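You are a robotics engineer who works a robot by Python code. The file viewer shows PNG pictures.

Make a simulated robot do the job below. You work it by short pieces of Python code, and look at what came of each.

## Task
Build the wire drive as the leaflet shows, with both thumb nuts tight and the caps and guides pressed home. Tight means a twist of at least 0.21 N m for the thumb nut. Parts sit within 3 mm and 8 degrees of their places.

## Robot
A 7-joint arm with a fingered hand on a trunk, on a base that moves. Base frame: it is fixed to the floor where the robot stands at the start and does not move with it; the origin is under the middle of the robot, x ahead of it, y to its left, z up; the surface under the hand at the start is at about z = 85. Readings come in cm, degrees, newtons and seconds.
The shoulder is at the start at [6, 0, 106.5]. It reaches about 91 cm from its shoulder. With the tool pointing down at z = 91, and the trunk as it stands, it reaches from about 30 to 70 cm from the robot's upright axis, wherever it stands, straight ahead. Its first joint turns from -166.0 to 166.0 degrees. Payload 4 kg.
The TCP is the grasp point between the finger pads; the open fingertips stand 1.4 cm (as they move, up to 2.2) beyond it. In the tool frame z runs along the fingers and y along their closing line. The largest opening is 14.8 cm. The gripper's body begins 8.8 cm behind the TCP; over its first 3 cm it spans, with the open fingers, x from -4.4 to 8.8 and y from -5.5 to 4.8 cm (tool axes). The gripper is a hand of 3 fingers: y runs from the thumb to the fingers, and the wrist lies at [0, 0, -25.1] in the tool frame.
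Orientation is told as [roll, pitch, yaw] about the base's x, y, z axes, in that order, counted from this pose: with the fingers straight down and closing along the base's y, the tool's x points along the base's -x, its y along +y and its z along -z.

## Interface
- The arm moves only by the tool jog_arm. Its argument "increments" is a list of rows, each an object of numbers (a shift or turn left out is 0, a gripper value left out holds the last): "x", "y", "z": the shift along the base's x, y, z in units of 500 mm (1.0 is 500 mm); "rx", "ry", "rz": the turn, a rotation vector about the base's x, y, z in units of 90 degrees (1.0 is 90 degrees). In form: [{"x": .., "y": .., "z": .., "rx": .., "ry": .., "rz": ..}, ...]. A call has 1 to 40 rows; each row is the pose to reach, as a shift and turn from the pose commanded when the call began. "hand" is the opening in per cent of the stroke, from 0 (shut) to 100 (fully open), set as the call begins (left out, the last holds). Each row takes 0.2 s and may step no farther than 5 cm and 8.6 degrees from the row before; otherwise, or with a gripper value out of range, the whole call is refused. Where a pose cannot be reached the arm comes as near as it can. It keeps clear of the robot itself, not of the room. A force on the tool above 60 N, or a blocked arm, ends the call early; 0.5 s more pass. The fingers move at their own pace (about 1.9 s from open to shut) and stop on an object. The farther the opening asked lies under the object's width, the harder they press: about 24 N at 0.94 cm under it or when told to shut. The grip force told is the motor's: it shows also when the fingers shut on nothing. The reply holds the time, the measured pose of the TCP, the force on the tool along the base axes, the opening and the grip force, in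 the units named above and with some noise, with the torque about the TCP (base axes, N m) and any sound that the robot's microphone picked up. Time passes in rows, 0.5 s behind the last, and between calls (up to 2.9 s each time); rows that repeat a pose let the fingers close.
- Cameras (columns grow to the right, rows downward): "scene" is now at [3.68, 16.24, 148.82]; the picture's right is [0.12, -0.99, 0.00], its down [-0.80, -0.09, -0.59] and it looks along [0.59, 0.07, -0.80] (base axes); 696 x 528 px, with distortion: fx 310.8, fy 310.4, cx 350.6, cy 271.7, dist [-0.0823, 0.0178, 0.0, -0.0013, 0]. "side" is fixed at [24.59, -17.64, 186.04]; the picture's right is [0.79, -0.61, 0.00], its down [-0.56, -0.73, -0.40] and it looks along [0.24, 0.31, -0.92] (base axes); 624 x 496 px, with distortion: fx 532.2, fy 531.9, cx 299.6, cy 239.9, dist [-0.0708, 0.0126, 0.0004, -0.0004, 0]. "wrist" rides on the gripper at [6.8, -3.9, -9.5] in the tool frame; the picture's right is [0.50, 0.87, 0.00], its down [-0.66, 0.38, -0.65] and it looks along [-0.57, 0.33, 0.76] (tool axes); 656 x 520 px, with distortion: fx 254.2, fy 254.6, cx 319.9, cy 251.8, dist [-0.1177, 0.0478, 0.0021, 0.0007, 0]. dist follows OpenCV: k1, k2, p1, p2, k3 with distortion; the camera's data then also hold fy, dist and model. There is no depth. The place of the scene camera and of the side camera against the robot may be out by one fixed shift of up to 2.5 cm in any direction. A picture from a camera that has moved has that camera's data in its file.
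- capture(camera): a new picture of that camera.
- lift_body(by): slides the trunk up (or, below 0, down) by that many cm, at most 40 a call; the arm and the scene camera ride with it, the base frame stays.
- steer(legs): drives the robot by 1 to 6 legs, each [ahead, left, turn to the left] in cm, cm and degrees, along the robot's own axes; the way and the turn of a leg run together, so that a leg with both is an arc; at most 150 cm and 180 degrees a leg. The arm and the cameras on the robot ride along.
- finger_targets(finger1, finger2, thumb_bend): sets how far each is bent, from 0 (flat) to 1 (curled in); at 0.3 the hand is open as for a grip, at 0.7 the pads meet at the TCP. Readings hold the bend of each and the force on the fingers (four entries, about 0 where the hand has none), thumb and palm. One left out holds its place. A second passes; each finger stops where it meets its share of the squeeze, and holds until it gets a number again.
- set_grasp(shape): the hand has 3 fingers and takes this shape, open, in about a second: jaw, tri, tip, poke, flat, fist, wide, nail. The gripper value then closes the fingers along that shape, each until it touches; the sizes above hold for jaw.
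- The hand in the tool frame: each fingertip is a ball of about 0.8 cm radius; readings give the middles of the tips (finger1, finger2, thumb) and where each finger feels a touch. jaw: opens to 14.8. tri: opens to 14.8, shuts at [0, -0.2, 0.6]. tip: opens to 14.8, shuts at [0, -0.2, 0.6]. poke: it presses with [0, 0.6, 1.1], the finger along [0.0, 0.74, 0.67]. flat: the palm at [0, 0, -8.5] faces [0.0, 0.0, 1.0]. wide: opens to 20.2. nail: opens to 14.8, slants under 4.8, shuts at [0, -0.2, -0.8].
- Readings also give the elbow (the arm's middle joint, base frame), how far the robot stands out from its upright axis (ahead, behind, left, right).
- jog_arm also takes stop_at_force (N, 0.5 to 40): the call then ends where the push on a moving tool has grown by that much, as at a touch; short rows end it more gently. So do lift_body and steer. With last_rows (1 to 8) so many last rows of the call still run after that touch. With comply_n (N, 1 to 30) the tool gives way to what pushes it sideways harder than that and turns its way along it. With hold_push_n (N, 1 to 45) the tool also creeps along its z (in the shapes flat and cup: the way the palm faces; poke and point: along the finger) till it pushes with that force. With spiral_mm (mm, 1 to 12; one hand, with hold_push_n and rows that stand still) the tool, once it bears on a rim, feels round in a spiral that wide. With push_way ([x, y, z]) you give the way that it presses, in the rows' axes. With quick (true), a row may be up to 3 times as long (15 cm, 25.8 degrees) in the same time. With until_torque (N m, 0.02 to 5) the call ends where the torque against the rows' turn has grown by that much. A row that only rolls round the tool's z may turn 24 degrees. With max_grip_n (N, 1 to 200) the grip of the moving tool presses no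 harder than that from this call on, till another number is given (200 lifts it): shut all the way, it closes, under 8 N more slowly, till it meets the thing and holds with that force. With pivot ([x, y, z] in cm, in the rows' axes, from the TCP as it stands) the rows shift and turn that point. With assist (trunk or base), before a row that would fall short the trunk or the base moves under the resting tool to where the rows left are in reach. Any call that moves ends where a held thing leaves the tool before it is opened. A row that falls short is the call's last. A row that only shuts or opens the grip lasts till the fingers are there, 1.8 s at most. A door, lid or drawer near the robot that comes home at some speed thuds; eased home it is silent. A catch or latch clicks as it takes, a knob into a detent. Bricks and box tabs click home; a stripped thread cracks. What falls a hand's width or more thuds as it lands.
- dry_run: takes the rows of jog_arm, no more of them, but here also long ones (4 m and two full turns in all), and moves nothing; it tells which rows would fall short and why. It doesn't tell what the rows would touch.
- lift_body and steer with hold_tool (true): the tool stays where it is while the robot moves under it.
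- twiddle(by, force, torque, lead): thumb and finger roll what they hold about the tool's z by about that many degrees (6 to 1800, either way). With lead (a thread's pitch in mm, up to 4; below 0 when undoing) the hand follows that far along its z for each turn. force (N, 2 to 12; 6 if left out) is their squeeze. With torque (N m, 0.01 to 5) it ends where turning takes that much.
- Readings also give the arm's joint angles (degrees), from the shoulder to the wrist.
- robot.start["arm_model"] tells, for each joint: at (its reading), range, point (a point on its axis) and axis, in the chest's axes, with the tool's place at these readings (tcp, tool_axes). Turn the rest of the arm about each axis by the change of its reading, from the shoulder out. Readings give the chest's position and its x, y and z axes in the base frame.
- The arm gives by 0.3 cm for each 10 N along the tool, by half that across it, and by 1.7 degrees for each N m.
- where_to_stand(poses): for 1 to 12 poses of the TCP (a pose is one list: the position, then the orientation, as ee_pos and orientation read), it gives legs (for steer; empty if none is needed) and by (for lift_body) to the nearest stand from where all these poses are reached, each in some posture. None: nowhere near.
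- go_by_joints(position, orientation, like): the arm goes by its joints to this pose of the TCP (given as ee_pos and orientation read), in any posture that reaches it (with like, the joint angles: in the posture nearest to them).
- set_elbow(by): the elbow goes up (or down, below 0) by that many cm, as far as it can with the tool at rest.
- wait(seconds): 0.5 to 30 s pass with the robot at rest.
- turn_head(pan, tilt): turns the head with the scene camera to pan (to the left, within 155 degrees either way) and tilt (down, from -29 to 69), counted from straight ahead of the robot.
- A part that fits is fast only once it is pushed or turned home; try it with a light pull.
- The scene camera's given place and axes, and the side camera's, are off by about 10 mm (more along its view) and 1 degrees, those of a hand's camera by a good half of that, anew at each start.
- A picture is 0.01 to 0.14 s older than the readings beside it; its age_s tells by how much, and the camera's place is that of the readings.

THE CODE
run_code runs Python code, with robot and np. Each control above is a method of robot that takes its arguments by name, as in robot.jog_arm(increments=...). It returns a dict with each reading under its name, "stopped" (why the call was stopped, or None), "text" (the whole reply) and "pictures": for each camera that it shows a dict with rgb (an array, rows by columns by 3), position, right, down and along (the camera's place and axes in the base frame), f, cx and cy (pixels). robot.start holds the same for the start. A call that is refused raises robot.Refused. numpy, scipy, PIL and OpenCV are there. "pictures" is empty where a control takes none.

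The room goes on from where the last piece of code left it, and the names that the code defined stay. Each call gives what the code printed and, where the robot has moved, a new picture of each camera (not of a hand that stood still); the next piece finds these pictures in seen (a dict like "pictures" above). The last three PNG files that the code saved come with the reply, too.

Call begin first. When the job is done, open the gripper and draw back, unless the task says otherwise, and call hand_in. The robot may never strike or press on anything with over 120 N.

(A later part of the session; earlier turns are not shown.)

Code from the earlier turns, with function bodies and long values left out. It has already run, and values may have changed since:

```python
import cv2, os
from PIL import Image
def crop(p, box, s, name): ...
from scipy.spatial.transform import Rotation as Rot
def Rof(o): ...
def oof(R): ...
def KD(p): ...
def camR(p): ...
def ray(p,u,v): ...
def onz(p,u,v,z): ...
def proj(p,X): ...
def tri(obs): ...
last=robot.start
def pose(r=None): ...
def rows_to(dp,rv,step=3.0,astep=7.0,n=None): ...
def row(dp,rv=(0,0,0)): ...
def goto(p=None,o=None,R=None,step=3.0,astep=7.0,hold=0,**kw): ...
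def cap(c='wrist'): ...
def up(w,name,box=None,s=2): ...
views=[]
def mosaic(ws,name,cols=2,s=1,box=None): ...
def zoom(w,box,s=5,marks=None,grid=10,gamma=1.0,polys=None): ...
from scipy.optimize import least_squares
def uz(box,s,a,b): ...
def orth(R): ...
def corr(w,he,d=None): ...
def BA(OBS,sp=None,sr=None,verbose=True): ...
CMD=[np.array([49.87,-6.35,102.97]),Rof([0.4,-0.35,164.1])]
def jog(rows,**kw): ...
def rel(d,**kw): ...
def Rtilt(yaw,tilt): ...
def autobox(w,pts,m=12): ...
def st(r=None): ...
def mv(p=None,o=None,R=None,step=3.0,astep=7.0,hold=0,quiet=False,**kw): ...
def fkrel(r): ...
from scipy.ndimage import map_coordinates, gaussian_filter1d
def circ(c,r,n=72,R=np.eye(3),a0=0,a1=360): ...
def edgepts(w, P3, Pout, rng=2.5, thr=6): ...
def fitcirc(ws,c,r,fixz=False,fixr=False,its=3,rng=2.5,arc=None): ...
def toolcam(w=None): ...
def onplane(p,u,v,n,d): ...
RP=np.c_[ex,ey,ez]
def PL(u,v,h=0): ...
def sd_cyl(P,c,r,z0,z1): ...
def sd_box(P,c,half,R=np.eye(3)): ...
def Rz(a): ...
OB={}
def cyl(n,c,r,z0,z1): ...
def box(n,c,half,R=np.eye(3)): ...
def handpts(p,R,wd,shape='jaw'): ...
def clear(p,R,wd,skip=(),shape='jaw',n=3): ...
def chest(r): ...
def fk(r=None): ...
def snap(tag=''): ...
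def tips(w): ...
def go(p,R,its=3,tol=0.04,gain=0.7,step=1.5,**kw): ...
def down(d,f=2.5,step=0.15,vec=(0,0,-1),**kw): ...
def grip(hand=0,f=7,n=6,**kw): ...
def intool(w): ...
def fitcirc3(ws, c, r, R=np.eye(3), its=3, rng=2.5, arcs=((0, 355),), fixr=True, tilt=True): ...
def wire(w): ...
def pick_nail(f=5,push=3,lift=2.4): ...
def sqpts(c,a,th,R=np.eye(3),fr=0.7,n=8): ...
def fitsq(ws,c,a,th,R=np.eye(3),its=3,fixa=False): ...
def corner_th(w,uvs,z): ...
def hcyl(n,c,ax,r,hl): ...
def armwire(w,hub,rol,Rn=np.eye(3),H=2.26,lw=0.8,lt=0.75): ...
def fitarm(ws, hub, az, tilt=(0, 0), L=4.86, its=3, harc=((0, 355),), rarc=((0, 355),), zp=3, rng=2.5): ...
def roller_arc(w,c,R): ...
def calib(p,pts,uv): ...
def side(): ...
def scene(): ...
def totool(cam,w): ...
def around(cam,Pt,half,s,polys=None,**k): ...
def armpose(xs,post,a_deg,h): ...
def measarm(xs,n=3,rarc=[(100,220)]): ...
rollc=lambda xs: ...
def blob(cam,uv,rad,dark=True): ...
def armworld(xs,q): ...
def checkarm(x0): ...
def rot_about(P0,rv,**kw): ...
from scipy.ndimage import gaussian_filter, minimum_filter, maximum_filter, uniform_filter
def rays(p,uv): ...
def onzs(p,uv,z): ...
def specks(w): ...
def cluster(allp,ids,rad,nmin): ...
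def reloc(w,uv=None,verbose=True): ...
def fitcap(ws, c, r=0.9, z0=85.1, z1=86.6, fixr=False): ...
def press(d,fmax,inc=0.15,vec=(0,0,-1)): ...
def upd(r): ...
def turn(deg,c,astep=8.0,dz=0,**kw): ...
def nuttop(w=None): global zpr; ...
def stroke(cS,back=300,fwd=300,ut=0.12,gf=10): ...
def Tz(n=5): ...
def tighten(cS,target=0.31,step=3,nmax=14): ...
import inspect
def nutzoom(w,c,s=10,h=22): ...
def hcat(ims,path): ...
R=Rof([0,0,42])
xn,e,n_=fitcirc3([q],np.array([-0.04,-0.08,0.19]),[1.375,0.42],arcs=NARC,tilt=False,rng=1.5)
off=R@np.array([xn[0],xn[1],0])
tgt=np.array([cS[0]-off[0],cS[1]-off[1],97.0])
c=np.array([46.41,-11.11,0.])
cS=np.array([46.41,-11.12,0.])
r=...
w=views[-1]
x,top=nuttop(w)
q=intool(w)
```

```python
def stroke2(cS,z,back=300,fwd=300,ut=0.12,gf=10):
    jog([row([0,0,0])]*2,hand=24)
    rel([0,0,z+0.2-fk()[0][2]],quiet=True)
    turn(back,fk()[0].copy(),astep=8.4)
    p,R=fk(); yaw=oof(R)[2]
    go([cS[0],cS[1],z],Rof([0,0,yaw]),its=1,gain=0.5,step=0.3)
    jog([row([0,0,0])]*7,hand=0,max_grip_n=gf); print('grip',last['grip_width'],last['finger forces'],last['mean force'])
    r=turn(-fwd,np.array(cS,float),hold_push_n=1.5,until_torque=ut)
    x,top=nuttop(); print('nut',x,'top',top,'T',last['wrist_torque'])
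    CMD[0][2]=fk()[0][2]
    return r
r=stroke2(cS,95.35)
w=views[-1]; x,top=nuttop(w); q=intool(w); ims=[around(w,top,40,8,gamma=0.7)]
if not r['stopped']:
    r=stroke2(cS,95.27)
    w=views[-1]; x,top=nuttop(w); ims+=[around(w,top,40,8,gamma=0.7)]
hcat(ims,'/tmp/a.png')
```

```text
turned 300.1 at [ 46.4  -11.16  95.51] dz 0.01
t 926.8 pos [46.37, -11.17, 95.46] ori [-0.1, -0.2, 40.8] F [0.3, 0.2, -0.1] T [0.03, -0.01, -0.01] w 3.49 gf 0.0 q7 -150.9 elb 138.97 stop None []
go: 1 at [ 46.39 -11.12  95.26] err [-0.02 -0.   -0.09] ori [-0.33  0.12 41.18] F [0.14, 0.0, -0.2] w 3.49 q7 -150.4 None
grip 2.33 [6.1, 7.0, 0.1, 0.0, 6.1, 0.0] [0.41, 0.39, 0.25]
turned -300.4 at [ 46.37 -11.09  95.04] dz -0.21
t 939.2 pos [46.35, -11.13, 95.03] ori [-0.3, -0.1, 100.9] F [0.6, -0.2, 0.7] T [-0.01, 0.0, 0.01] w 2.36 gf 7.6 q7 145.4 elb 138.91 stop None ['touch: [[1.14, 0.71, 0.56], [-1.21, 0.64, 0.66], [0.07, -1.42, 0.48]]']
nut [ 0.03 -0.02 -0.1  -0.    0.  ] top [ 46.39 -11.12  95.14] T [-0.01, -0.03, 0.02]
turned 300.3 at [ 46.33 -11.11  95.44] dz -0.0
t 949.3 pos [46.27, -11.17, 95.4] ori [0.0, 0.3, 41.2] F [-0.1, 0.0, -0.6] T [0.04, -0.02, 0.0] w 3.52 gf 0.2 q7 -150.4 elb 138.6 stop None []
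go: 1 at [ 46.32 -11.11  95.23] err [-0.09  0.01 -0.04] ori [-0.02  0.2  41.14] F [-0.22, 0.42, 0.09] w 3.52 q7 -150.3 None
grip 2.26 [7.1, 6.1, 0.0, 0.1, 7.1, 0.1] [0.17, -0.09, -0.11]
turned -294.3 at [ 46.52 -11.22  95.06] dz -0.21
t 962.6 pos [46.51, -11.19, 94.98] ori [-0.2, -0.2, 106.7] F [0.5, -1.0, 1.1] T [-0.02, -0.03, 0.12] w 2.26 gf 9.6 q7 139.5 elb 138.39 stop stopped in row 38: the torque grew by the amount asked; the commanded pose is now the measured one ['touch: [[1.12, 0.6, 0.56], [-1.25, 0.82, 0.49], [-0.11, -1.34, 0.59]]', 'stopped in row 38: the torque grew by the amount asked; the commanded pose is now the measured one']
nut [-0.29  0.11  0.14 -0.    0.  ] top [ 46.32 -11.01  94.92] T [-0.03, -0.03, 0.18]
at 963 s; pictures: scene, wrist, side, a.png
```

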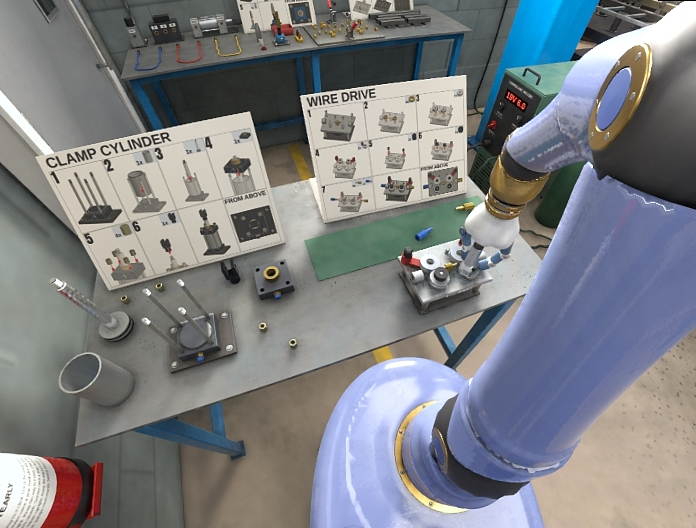

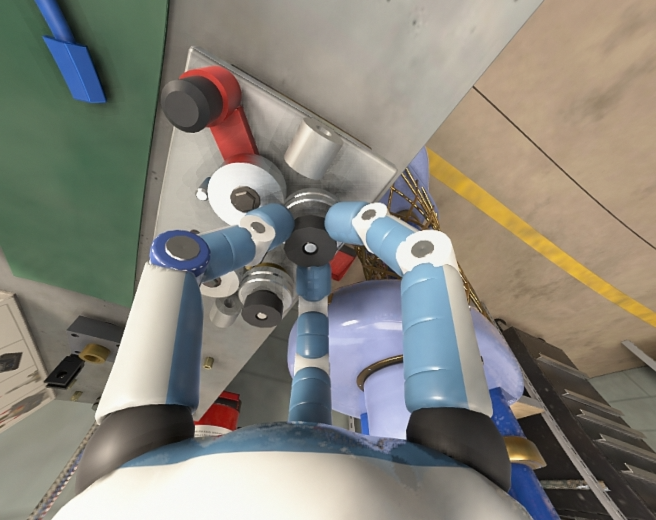

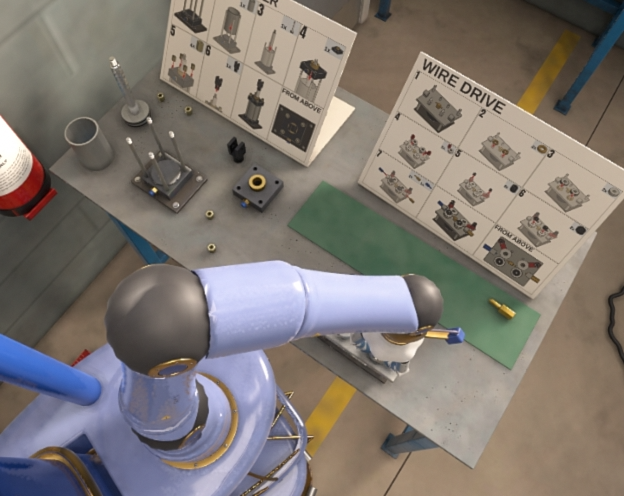

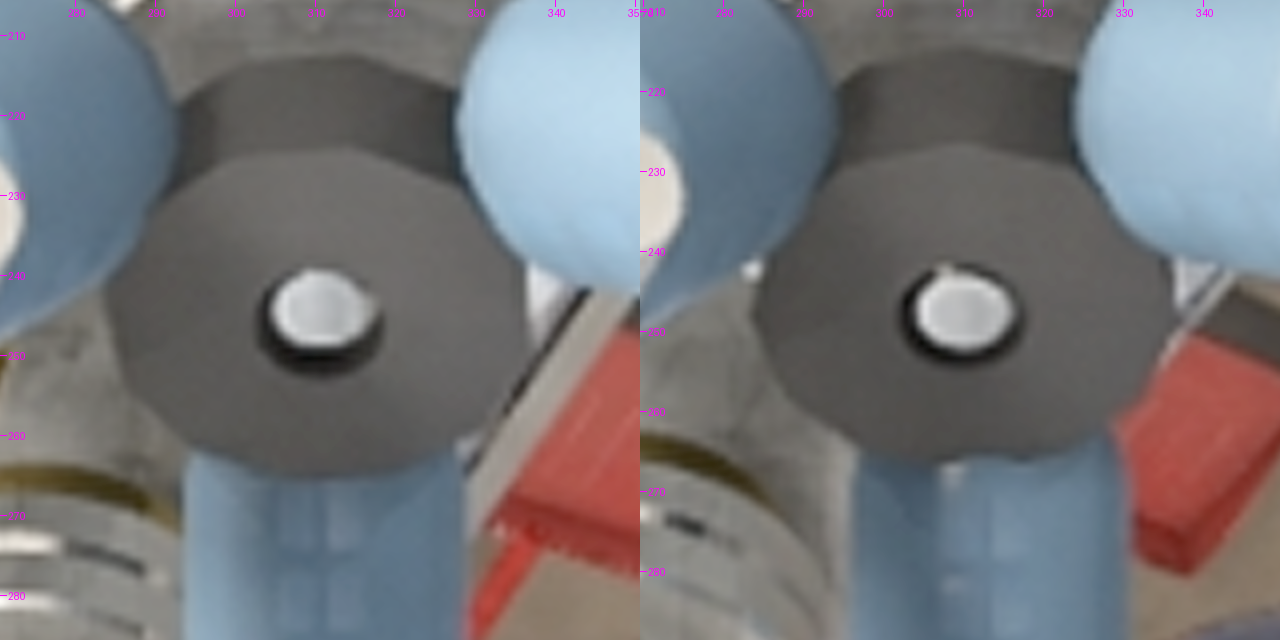

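```python
jog([row([0,0,0])]*3,hand=24)
rel([0,0,0.45],quiet=True)
turn(180,fk()[0].copy(),astep=8.4)
yaw=oof(fk()[1])[2]
go([cS[0],cS[1],95.15],Rof([0,0,yaw]),its=2,gain=0.5,step=0.3)
print('zero',Tz(4))
grip(0,20,n=8)
print('gripped',Tz(3))
print(tighten(cS,target=0.305,step=4,nmax=12))
```

```text
turned 180.0 at [ 46.45 -11.18  95.48] dz 0.01
t 970.0 pos [46.38, -11.09, 95.45] ori [-0.1, -0.1, -73.6] F [0.7, -1.1, -0.6] T [0.01, 0.01, -0.01] w 3.53 gf 0.1 q7 -36.9 elb 138.9 stop None []
go: 2 at [ 46.31 -11.14  95.13] err [-0.1  -0.02 -0.02] ori [ -0.15  -0.1  -73.7 ] F [-0.03, -0.17, 0.22] w 3.53 q7 -36.7 None
zero (array([-0.  , -0.02,  0.01]), array([ 0.09,  0.12, -0.07]))
t 977.7 pos [46.33, -11.16, 95.17] ori [0.0, -0.1, -73.8] F [-2.1, -0.3, -0.2] T [0.05, 0.0, -0.01] w 2.26 gf 20.1 q7 -36.7 elb 138.81 stop None ['mean force: [-1.18, 0.37, 0.14]', 'touch: [[1.16, 0.76, 0.59], [-1.2, 0.87, 0.52], [0.02, -1.25, 0.59]]']
ff [17.6, 16.1, 0.0, 0.0, 17.7, 0.0] tips [[1.71, 0.96, 0.56], [-1.74, 0.89, 0.47], [0.02, -1.8, 0.51]] bend [0.64, 0.64, 0.64]
gripped (array([ 0.01,  0.06, -0.02]), array([-2.61,  0.54, -0.03]))
yaw -77.8 T [ 0.03  0.04 -0.02] F [-3.08  0.69 -0.2 ] ff [18.2, 17.2, 0.1, 0.0, 17.8, 0.0] w 2.27
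yaw -81.5 T [0.02 0.03 0.08] F [-0.91 -0.63  0.13] ff [18.3, 16.5, 0.1, 0.1, 18.0, 0.0] w 2.28
yaw -85.3 T [0.03 0.04 0.15] F [-2.89 -0.83 -0.18] ff [17.8, 16.5, 0.1, 0.1, 19.4, 0.0] w 2.25
yaw -89.4 T [0.   0.03 0.18] F [-0.96 -0.04 -0.05] ff [17.8, 17.4, 0.0, 0.0, 18.4, 0.0] w 2.26
yaw -93.5 T [0.06 0.04 0.22] F [-0.62  0.31 -0.06] ff [18.0, 17.2, 0.0, 0.0, 18.3, 0.0] w 2.26
yaw -97.4 T [0.05 0.03 0.21] F [-0.93  0.66  0.05] ff [18.0, 17.1, 0.1, 0.1, 18.6, 0.1] w 2.26
yaw -101.6 T [0.02 0.04 0.23] F [-3.16  0.99  0.16] ff [17.2, 16.2, 0.1, 0.0, 20.2, 0.1] w 2.25
yaw -105.5 T [0.03 0.03 0.24] F [-3.24  0.46  0.13] ff [17.0, 16.6, 0.0, 0.0, 19.9, 0.0] w 2.25
yaw -109.3 T [0.04 0.05 0.26] F [-3.16  1.16  0.13] ff [17.7, 16.9, 0.0, 0.0, 20.0, 0.1] w 2.29
yaw -113.2 T [0.03 0.02 0.24] F [-3.01  2.04 -0.03] ff [17.6, 16.3, 0.1, 0.0, 20.1, 0.0] w 2.31
yaw -117.1 T [0.02 0.04 0.27] F [-1.38  0.25 -0.26] ff [18.0, 18.1, 0.1, 0.0, 19.6, 0.0] w 2.29
yaw -121.2 T [0.03 0.03 0.33] F [-3.19  0.3   0.11] ff [17.2, 17.7, 0.0, 0.0, 20.1, 0.1] w 2.29
True
at 1008 s; pictures: scene, wrist, side
```

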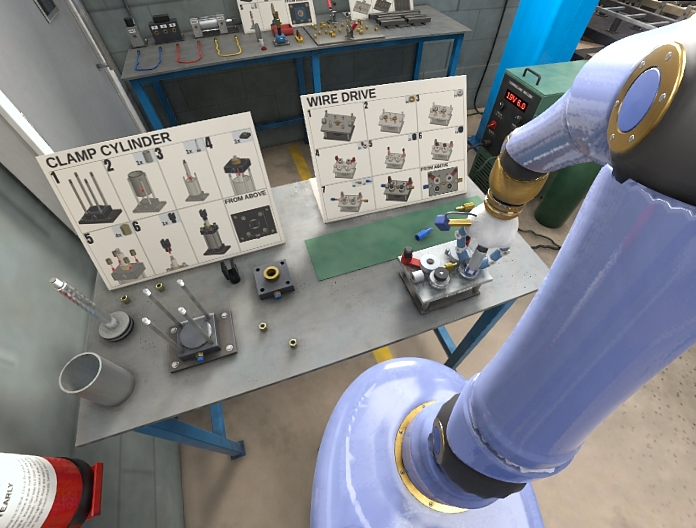

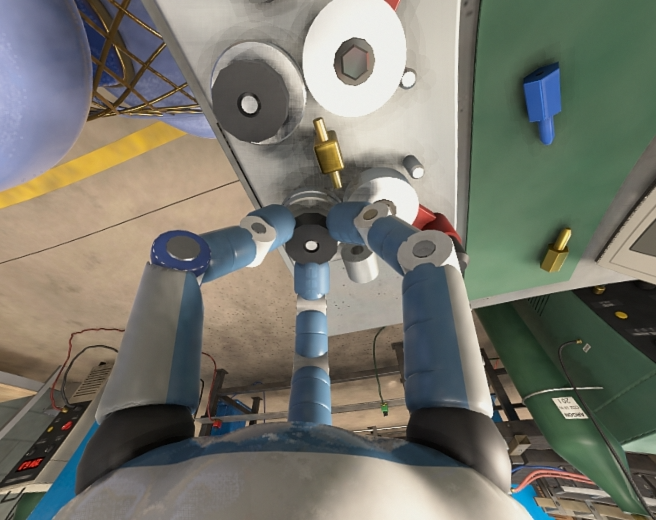

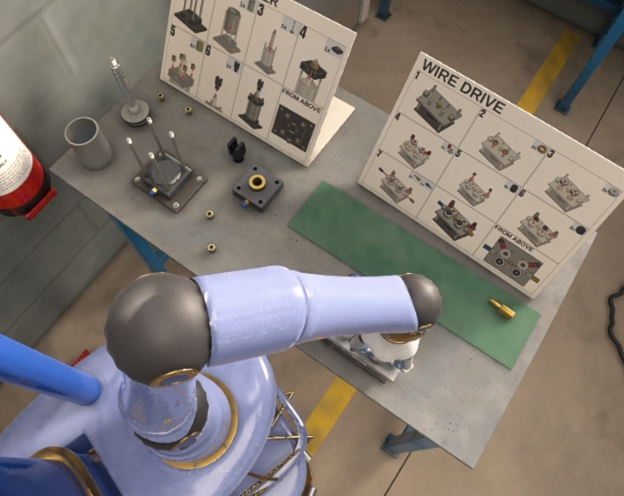

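```python
print(Tz(12))
```

```text
(array([0.02, 0.02, 0.31]), array([-2.85,  0.33,  0.17]))
at 1014 s; pictures: scene, wrist, side
```

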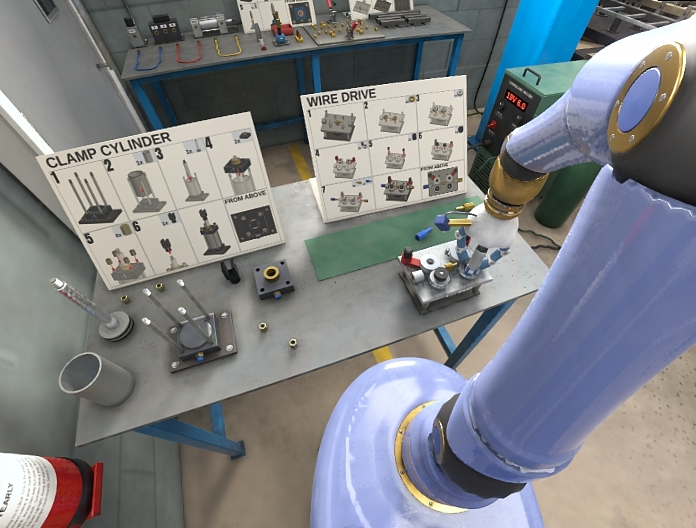

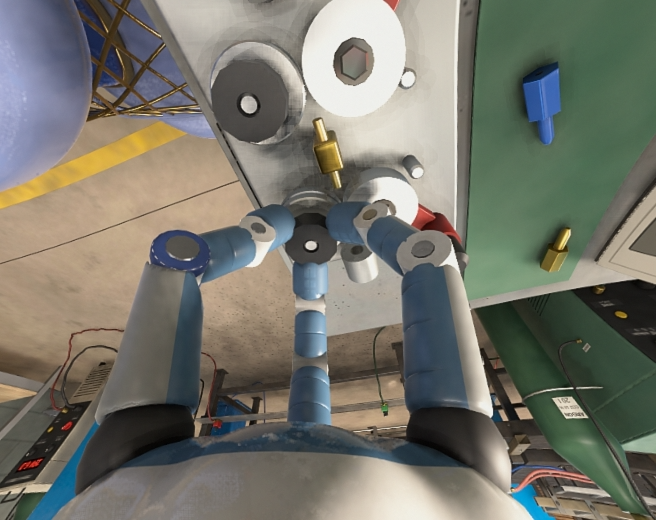

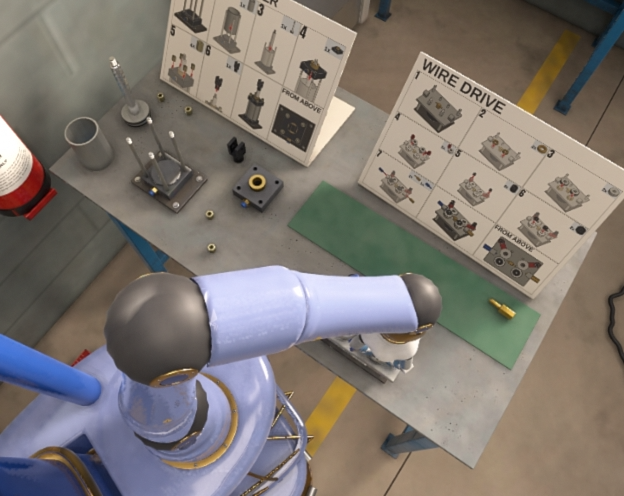

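```python
jog([row([0,0,0])]*3,hand=26); st()
rel([0,0,6],step=0.7)
OB['nutR']=cyl(PL(0,-3.5,0)[:2],1.4,93.4,95.0) if False else OB['nutL']
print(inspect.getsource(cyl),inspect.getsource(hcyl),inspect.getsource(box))
wN=snap()
zoom(wN,(180,20,480,300),3.4,polys=wire(wN)).save('/tmp/a.png')
```

```text
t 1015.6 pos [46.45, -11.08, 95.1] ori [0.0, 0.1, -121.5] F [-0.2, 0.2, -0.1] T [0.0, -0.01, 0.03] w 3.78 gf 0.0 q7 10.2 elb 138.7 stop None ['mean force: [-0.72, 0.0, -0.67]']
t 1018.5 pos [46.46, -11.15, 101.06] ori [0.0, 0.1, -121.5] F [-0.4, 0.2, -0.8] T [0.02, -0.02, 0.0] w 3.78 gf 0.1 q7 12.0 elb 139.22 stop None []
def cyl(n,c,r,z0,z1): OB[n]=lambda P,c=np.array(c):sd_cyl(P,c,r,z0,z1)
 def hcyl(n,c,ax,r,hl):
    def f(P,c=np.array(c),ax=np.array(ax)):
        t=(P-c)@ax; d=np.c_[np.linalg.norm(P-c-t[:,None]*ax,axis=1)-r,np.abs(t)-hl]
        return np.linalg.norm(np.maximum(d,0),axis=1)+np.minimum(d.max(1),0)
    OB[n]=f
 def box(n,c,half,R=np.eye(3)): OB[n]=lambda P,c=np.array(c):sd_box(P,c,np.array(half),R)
at 1019 s; pictures: scene, wrist, side, a.png
```

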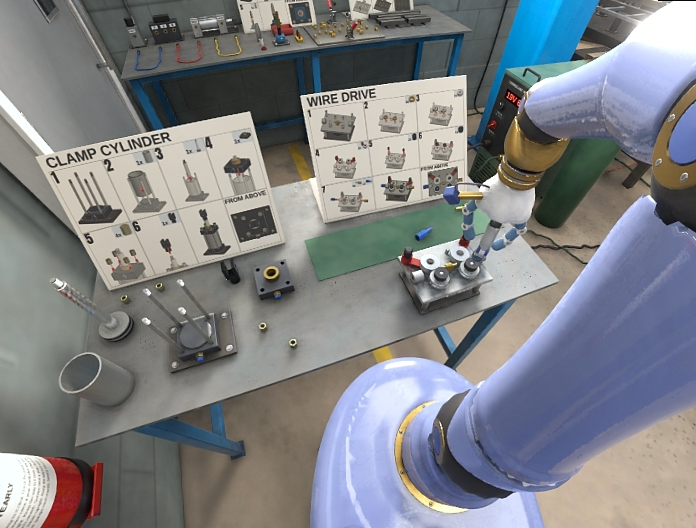

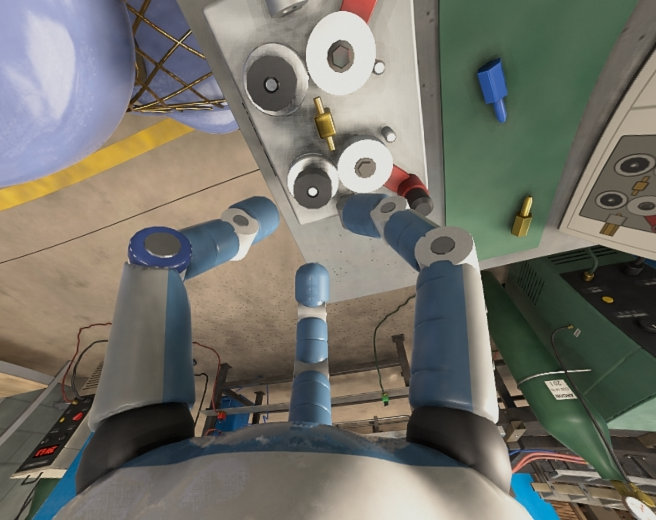

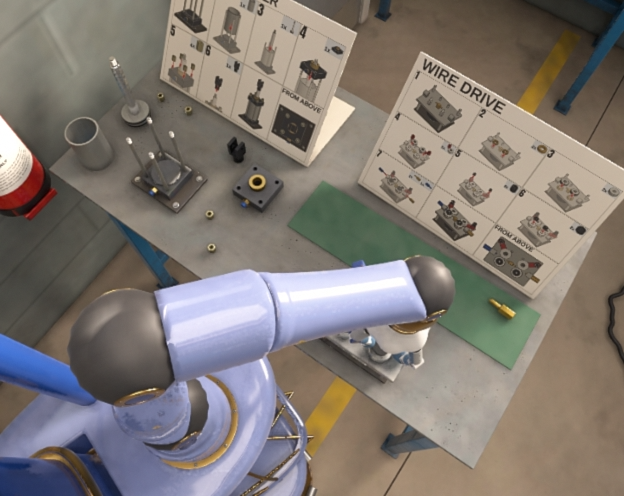

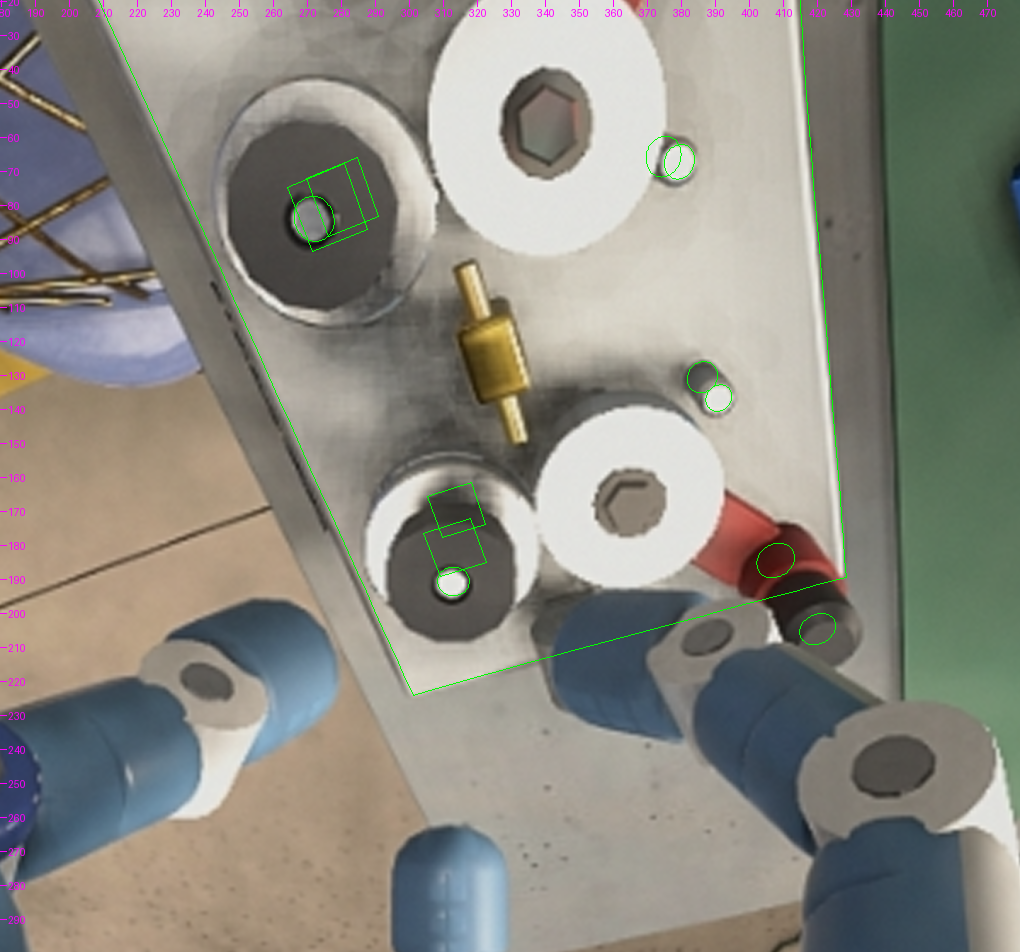

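```python
keep=['plate','shL','postL','pinL','bossL','shR','postR','pinR','bossR','mid','leaflet']
OB0=dict(OB)
for k in list(OB):
    if k not in keep: del OB[k]
for s,nm in ((1,'L'),(-1,'R')):
    cyl('nut'+nm,PL(0,3.5*s,0)[:2],1.4,93.4,95.0); cyl('roll'+nm,PL(0,3.5*s,0)[:2],2.05,91.1,93.5)
    cyl('prs'+nm,PL(4.1,3.53*s,0)[:2],2.05,91.1,93.9); cyl('cap'+nm,PL(7.27,7.2*s,0)[:2],1.25,91.1,95.35)
box('ped',PL(3.04,0,-3.0),[6.6,9,3.0],RP)
GB=np.array([62.9,-6,86.1]); GR=np.array([71.6,-19,86.1])
vb=[]
mv([58,-8,101],o=[0,0,-100],step=2,astep=6,quiet=True)
for yaw,z in ((-90,93),(-30,92),(30,92)):
    p=np.array([GB[0],GB[1],z]); print(clear(p,Rof([0,0,yaw]),3.8))
mv([GB[0],GB[1],97],o=[0,0,-90],step=2,astep=6,quiet=True)
for yaw,z in ((-90,92),(-30,92),(30,92)):
    p=np.array([GB[0],GB[1],z]); mv(p,o=[0,0,yaw],step=1.5,hold=1); vb.append(snap('blue'))
hcat([around(w,GB,50,4.4) for w in vb],'/tmp/a.png')
```

```text
[(3.72, 'ped'), (4.22, 'plate'), (5.21, 'capR')]
[(3.89, 'capR'), (4.02, 'ped'), (4.61, 'plate')]
[(3.13, 'ped'), (3.7, 'plate'), (5.03, 'capR')]
t 1023.5 pos [62.72, -6.11, 91.95] ori [-0.2, -0.1, -90.6] F [-0.1, -0.7, -0.2] T [-0.02, 0.02, -0.03] w 3.78 gf 0.1 q7 -9.5 elb 132.56 stop None []
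t 1026.1 pos [62.59, -6.0, 91.87] ori [-0.3, -0.2, -30.5] F [0.0, -0.3, 0.0] T [0.0, 0.02, 0.0] w 3.78 gf 0.1 q7 -62.7 elb 132.67 stop None []
t 1028.9 pos [62.72, -5.98, 91.94] ori [-0.3, -0.1, 29.5] F [0.1, 0.2, -0.4] T [0.0, -0.02, -0.01] w 3.78 gf 0.0 q7 -116.2 elb 132.13 stop None []
at 1029 s; pictures: scene, wrist, side, a.png
```

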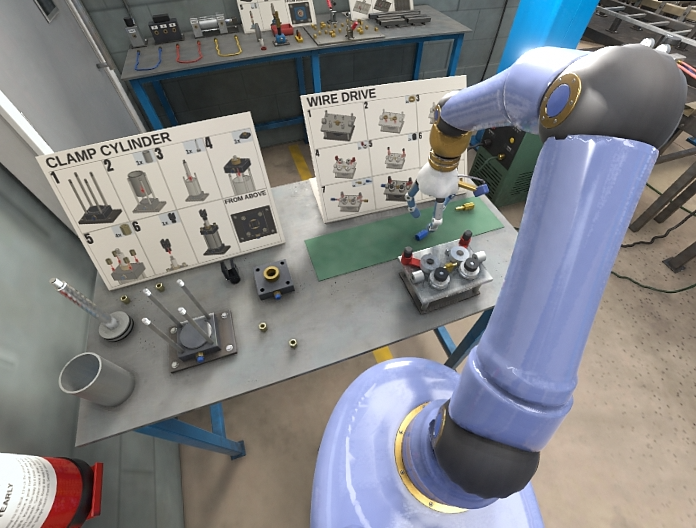

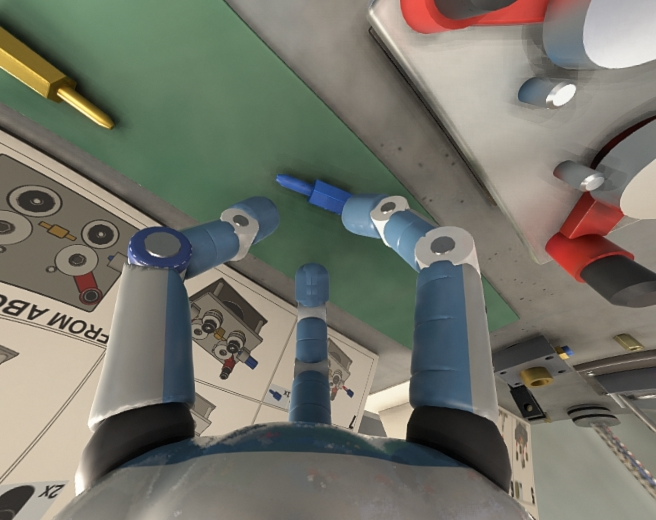

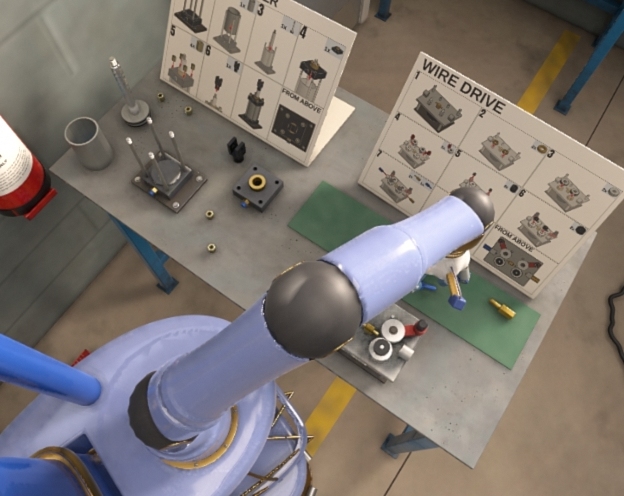

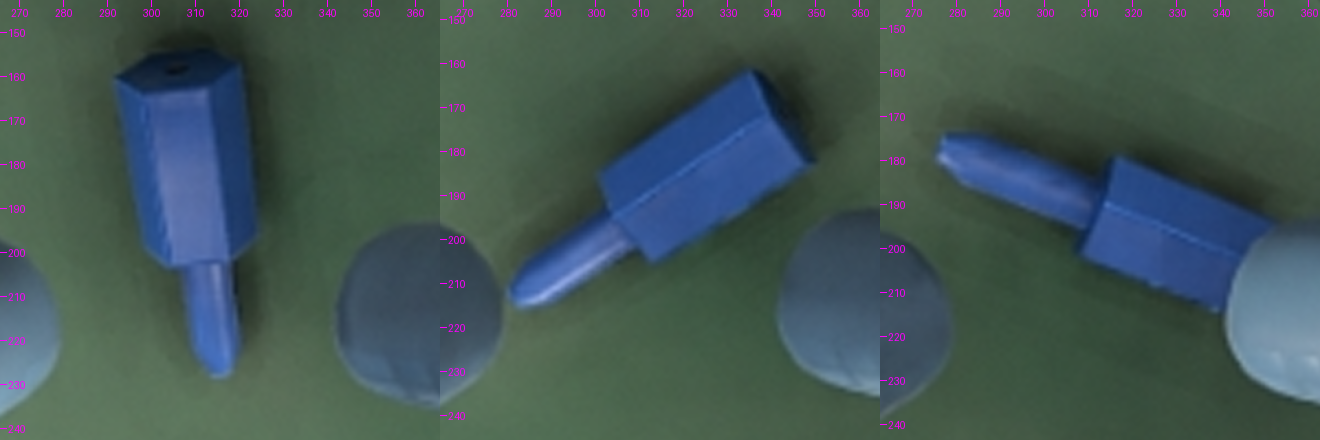

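```python
from scipy.spatial import ConvexHull
def gframe(az,el,roll):
    return Rot.from_euler('ZYX',[az,-el,roll],degrees=True).as_matrix()   # x axis toward tip
def gverts(x,D):
    c=x[:3]; Rg=gframe(*x[3:6]); Rh,Lh,rs,Ls,Lt,rt=D
    a=np.radians(np.arange(6)*60); h=np.c_[np.zeros(6),Rh*np.cos(a),Rh*np.sin(a)]
    H=np.vstack([h,h+[-Lh,0,0]])
    a=np.radians(np.arange(24)*15); k=np.c_[np.zeros(24),np.cos(a),np.sin(a)]
    S=np.vstack([k*rs,k*rs+[Ls-Lt,0,0],k*rt+[Ls,0,0]])
    return H@Rg.T+c,S@Rg.T+c
def gpolys(w,x,D,col=(0,255,0)):
    H,S=gverts(x,D); h=proj(w,H); s=proj(w,S); out=[(h[[0,1,2,3,4,5,0]],col),(h[[6,7,8,9,10,11,6]],col)]+[(h[[i,i+6]],col) for i in range(6)]
    v=ConvexHull(s).vertices; out.append((s[np.r_[v,v[0]]],col)); return out
def chan(w,kind):
    im=w['rgb'].astype(float)
    c=(im[...,2]-im[...,1]) if kind=='blue' else (im[...,0]-im[...,2])
    return gaussian_filter(c,0.5)
def gedges(w,x,D,kind,rng,mask=None,ming=5):
    H,S=gverts(x,D); V=np.vstack([H,S]); P=proj(w,V); out=[]
    hulls=[ConvexHull(P[:12]).vertices,ConvexHull(P[12:]).vertices+12]; g=chan(w,kind)
    for k,v in enumerate(hulls):
        other=P[hulls[1-k]].astype(np.float32)
        for i,j in zip(v,np.roll(v,-1)):
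            d=P[j]-P[i]; L=np.linalg.norm(d); n=np.array([d[1],-d[0]])/L
            m=max(1,int(L/1.2))
            if L<0.6 and (i%2): continue
            for t in (np.arange(m)+.5)/m:
                if k==0 and min(t,1-t)*L<1.5: continue
                p=P[i]+t*d
                if cv2.pointPolygonTest(other,(float(p[0]),float(p[1])),True)>-2: continue
                if mask is not None and mask(w,p): continue
                s=np.arange(-rng-.5,rng+.51,0.1); pr=map_coordinates(g,(p[None]+s[:,None]*n).T[::-1],order=1)
                gr=(pr[:-10]-pr[10:]); b=np.argmax(gr)
                if gr[b]<ming or b in (0,len(gr)-1): continue
                out.append((i,j,t,p+s[b+5]*n,n))
    return out
def gfit(ws,x0,D0,kind,free=(0,1,2,3,4,5),freeD=(),rngs=(4,2.5,1.5,1.2),mask=None,prior=None):
    x=np.array(x0,float); D=np.array(D0,float); free=list(free); freeD=list(freeD); x00=x.copy()
    for rng in rngs:
        E=[]
        for w in ws:
            e=gedges(w,x,D,kind,rng,mask)
            if e: E.append((w,)+tuple(np.array(a) for a in zip(*e)))
        def un(y):
            a=x.copy(); b=D.copy(); a[free]=y[:len(free)]; b[freeD]=y[len(free):]; return a,b
        def res(y):
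            a,b=un(y); V=np.vstack(gverts(a,b)); o=[]
            for w,i,j,t,p,n in E:
                P=proj(w,V[i]*(1-t[:,None])+V[j]*t[:,None]); o.append(((P-p)*n).sum(1))
            if prior is not None: o.append((a-x00)*np.array(prior))
            return np.concatenate(o)
        s=least_squares(res,np.r_[x[free],D[freeD]],loss='cauchy',f_scale=0.4); x,D=un(s.x)
    return x,D,float(np.median(np.abs(s.fun))),len(s.fun)
tip=tri([(vb[0],315.5,227),(vb[1],281.5,214),(vb[2],276,177)]); print(tip)
back=onz(vb[0],305.5,158.5,86.1); print(back)
d=tip[0]-back; az=np.degrees(np.arctan2(d[1],d[0])); print(az,np.linalg.norm(d))
x0=[*(back+d*0.53),az,0,0]; D0=[0.92,3.0,0.37,2.6,0.7,0.18]
mk=lambda w,p: w is vb[2] and p[0]>340
xb,Db,e,n_=gfit(vb,x0,D0,'blue',freeD=range(6),mask=mk); print(xb,Db,e,n_)
hcat([around(w,GB,45,5,polys=gpolys(w,xb,Db)) for w in vb],'/tmp/a.png')
```

```text
(array([64.22, -8.42, 86.33]), [0.031, 0.031, 0.042])
[61.14 -4.19 86.1 ]
-53.94249892556538 5.23646182858274
[ 62.73  -6.35  86.31 -54.04   0.68   3.96] [0.93 2.73 0.38 2.57 0.55 0.13] 0.31530636436533643 342
at 1029 s; pictures: a.png
```

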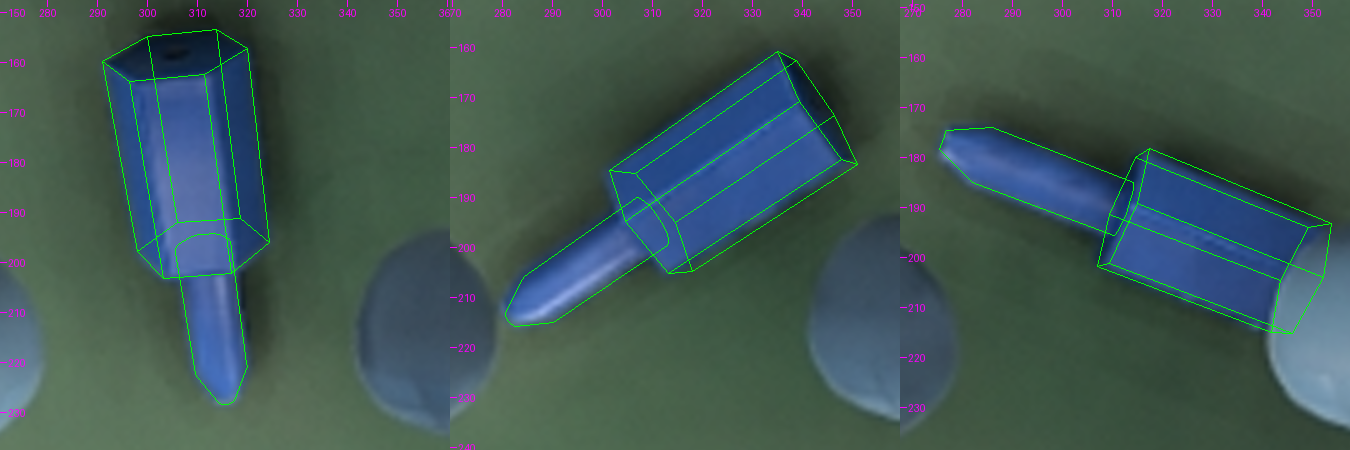

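```python
vr=[]
mv([66,-12,96],o=[0,0,0],step=2,quiet=True)
for yaw,z in ((0,93),(-45,92),(40,92)):
    p=np.array([GR[0]-0.5,GR[1],z]); print(clear(p,Rof([0,0,yaw]),3.8))
mv([67,-14,97],o=[0,0,-15],step=2,hold=1); wl=snap('leaf')
for yaw,z in ((-45,92),(0,92),(40,92)):
    p=np.array([GR[0]-0.7,GR[1]+0.5,z]); mv(p,o=[0,0,yaw],step=1.5,hold=1); vr.append(snap('brass'))
hcat([around(w,GR,50,4.4) for w in vr],'/tmp/a.png')
Image.fromarray(np.hstack([wl['rgb'],vr[0]['rgb']])[::-1,::-1]).save('/tmp/b.png')
```

```text
[(6.29, 'leaflet'), (10.11, 'ped'), (10.47, 'capR')]
[(6.1, 'leaflet'), (8.71, 'capR'), (9.79, 'postR')]
[(7.25, 'leaflet'), (10.59, 'ped'), (11.29, 'capR')]
t 1032.0 pos [66.87, -14.03, 96.82] ori [0.0, 0.1, -15.2] F [0.5, -0.2, 1.0] T [-0.01, -0.01, 0.05] w 3.78 gf 0.1 q7 -85.3 elb 130.31 stop None []
t 1034.2 pos [70.8, -18.68, 91.76] ori [-0.1, 0.2, -45.4] F [0.5, -0.4, 1.0] T [0.02, 0.0, -0.01] w 3.78 gf 0.1 q7 -61.2 elb 125.0 stop None []
t 1036.4 pos [70.78, -18.67, 91.8] ori [-0.1, -0.4, -0.2] F [0.3, -0.4, 0.0] T [0.01, -0.03, 0.01] w 3.78 gf 0.1 q7 -102.5 elb 124.51 stop None []
t 1038.5 pos [70.79, -18.48, 91.9] ori [0.0, -0.1, 39.5] F [0.3, -0.5, -0.4] T [0.02, 0.02, 0.01] w 3.78 gf 0.0 q7 -138.9 elb 124.0 stop None []
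at 1039 s; pictures: scene, wrist, side, a.png, b.png
```

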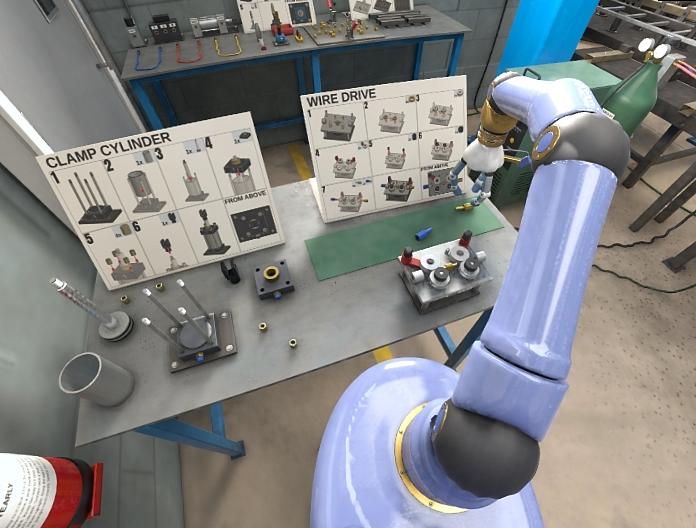

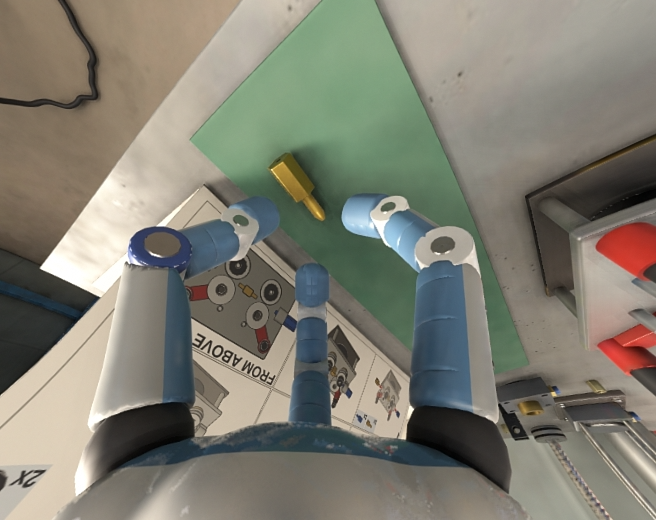

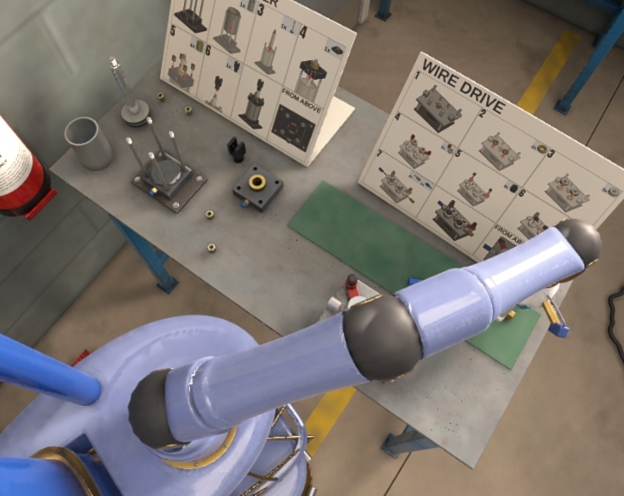

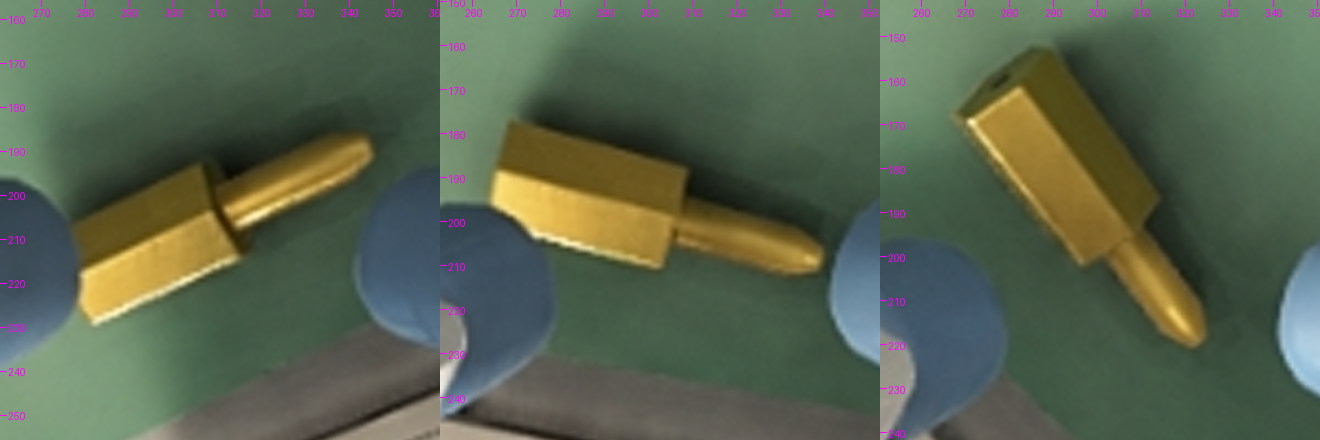

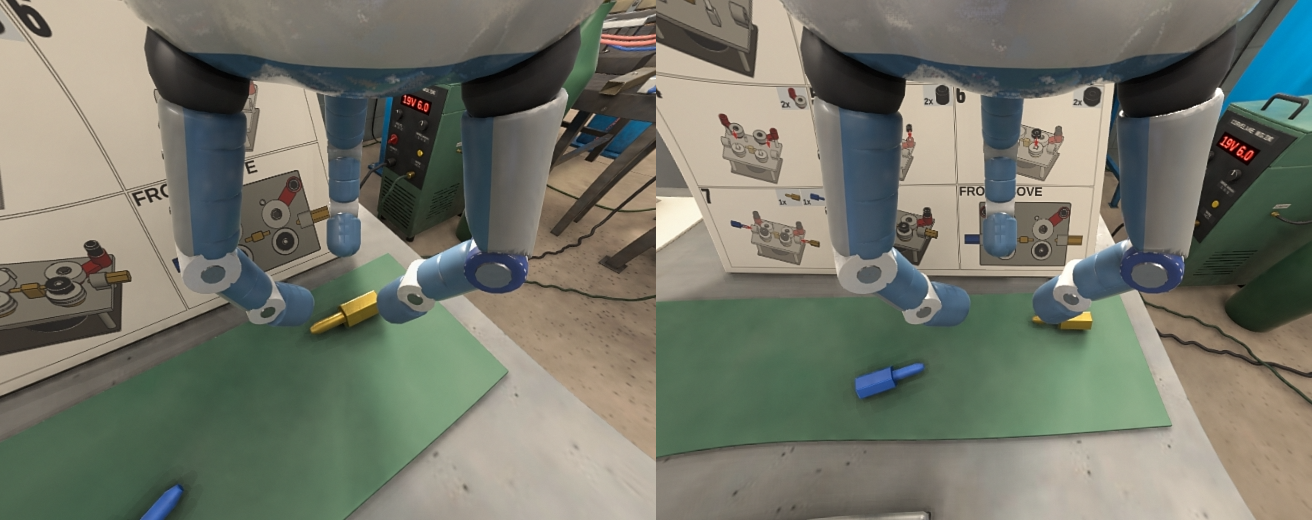

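```python
tip=tri([(vr[0],345,189),(vr[1],339.5,208.5),(vr[2],322.5,219)]); print(tip)
back=onz(vr[2],278,160,86.2); d=tip[0]-back; az=np.degrees(np.arctan2(d[1],d[0])); print(back,az,np.linalg.norm(d))
mk=lambda w,p: (w is vr[0] and p[0]<281) or (w is vr[1] and p[0]<274 and p[1]>193)
xr,Dr,e,n_=gfit(vr,[*(back+d*0.52),az,0,0],Db,'brass',freeD=range(6),mask=mk); print(xr,Dr,e,n_)
hcat([around(w,GR,45,5,polys=gpolys(w,xr,Dr)) for w in vr],'/tmp/a.png')
hcat([zoom(vr[0],(520,160,656,300),5,grid=0).rotate(180),zoom(vr[0],(320,250,430,360),6,grid=0).rotate(180)],'/tmp/b.png')
hcat([zoom(wl,(480,250,610,340),6,grid=0).rotate(180),zoom(wl,(215,250,350,330),5,grid=0).rotate(180)],'/tmp/c.png')
```

```text
(array([ 70.94, -16.37,  86.09]), [0.018, 0.053, 0.042])
[ 72.05 -21.63  86.2 ] 101.82956400457557 5.383340803945251
[ 71.52 -18.7   85.86 104.19   5.51   1.69] [0.93 2.94 0.37 2.37 0.45 0.16] 0.24880253045442394 365
at 1039 s; pictures: a.png, b.png, c.png
```

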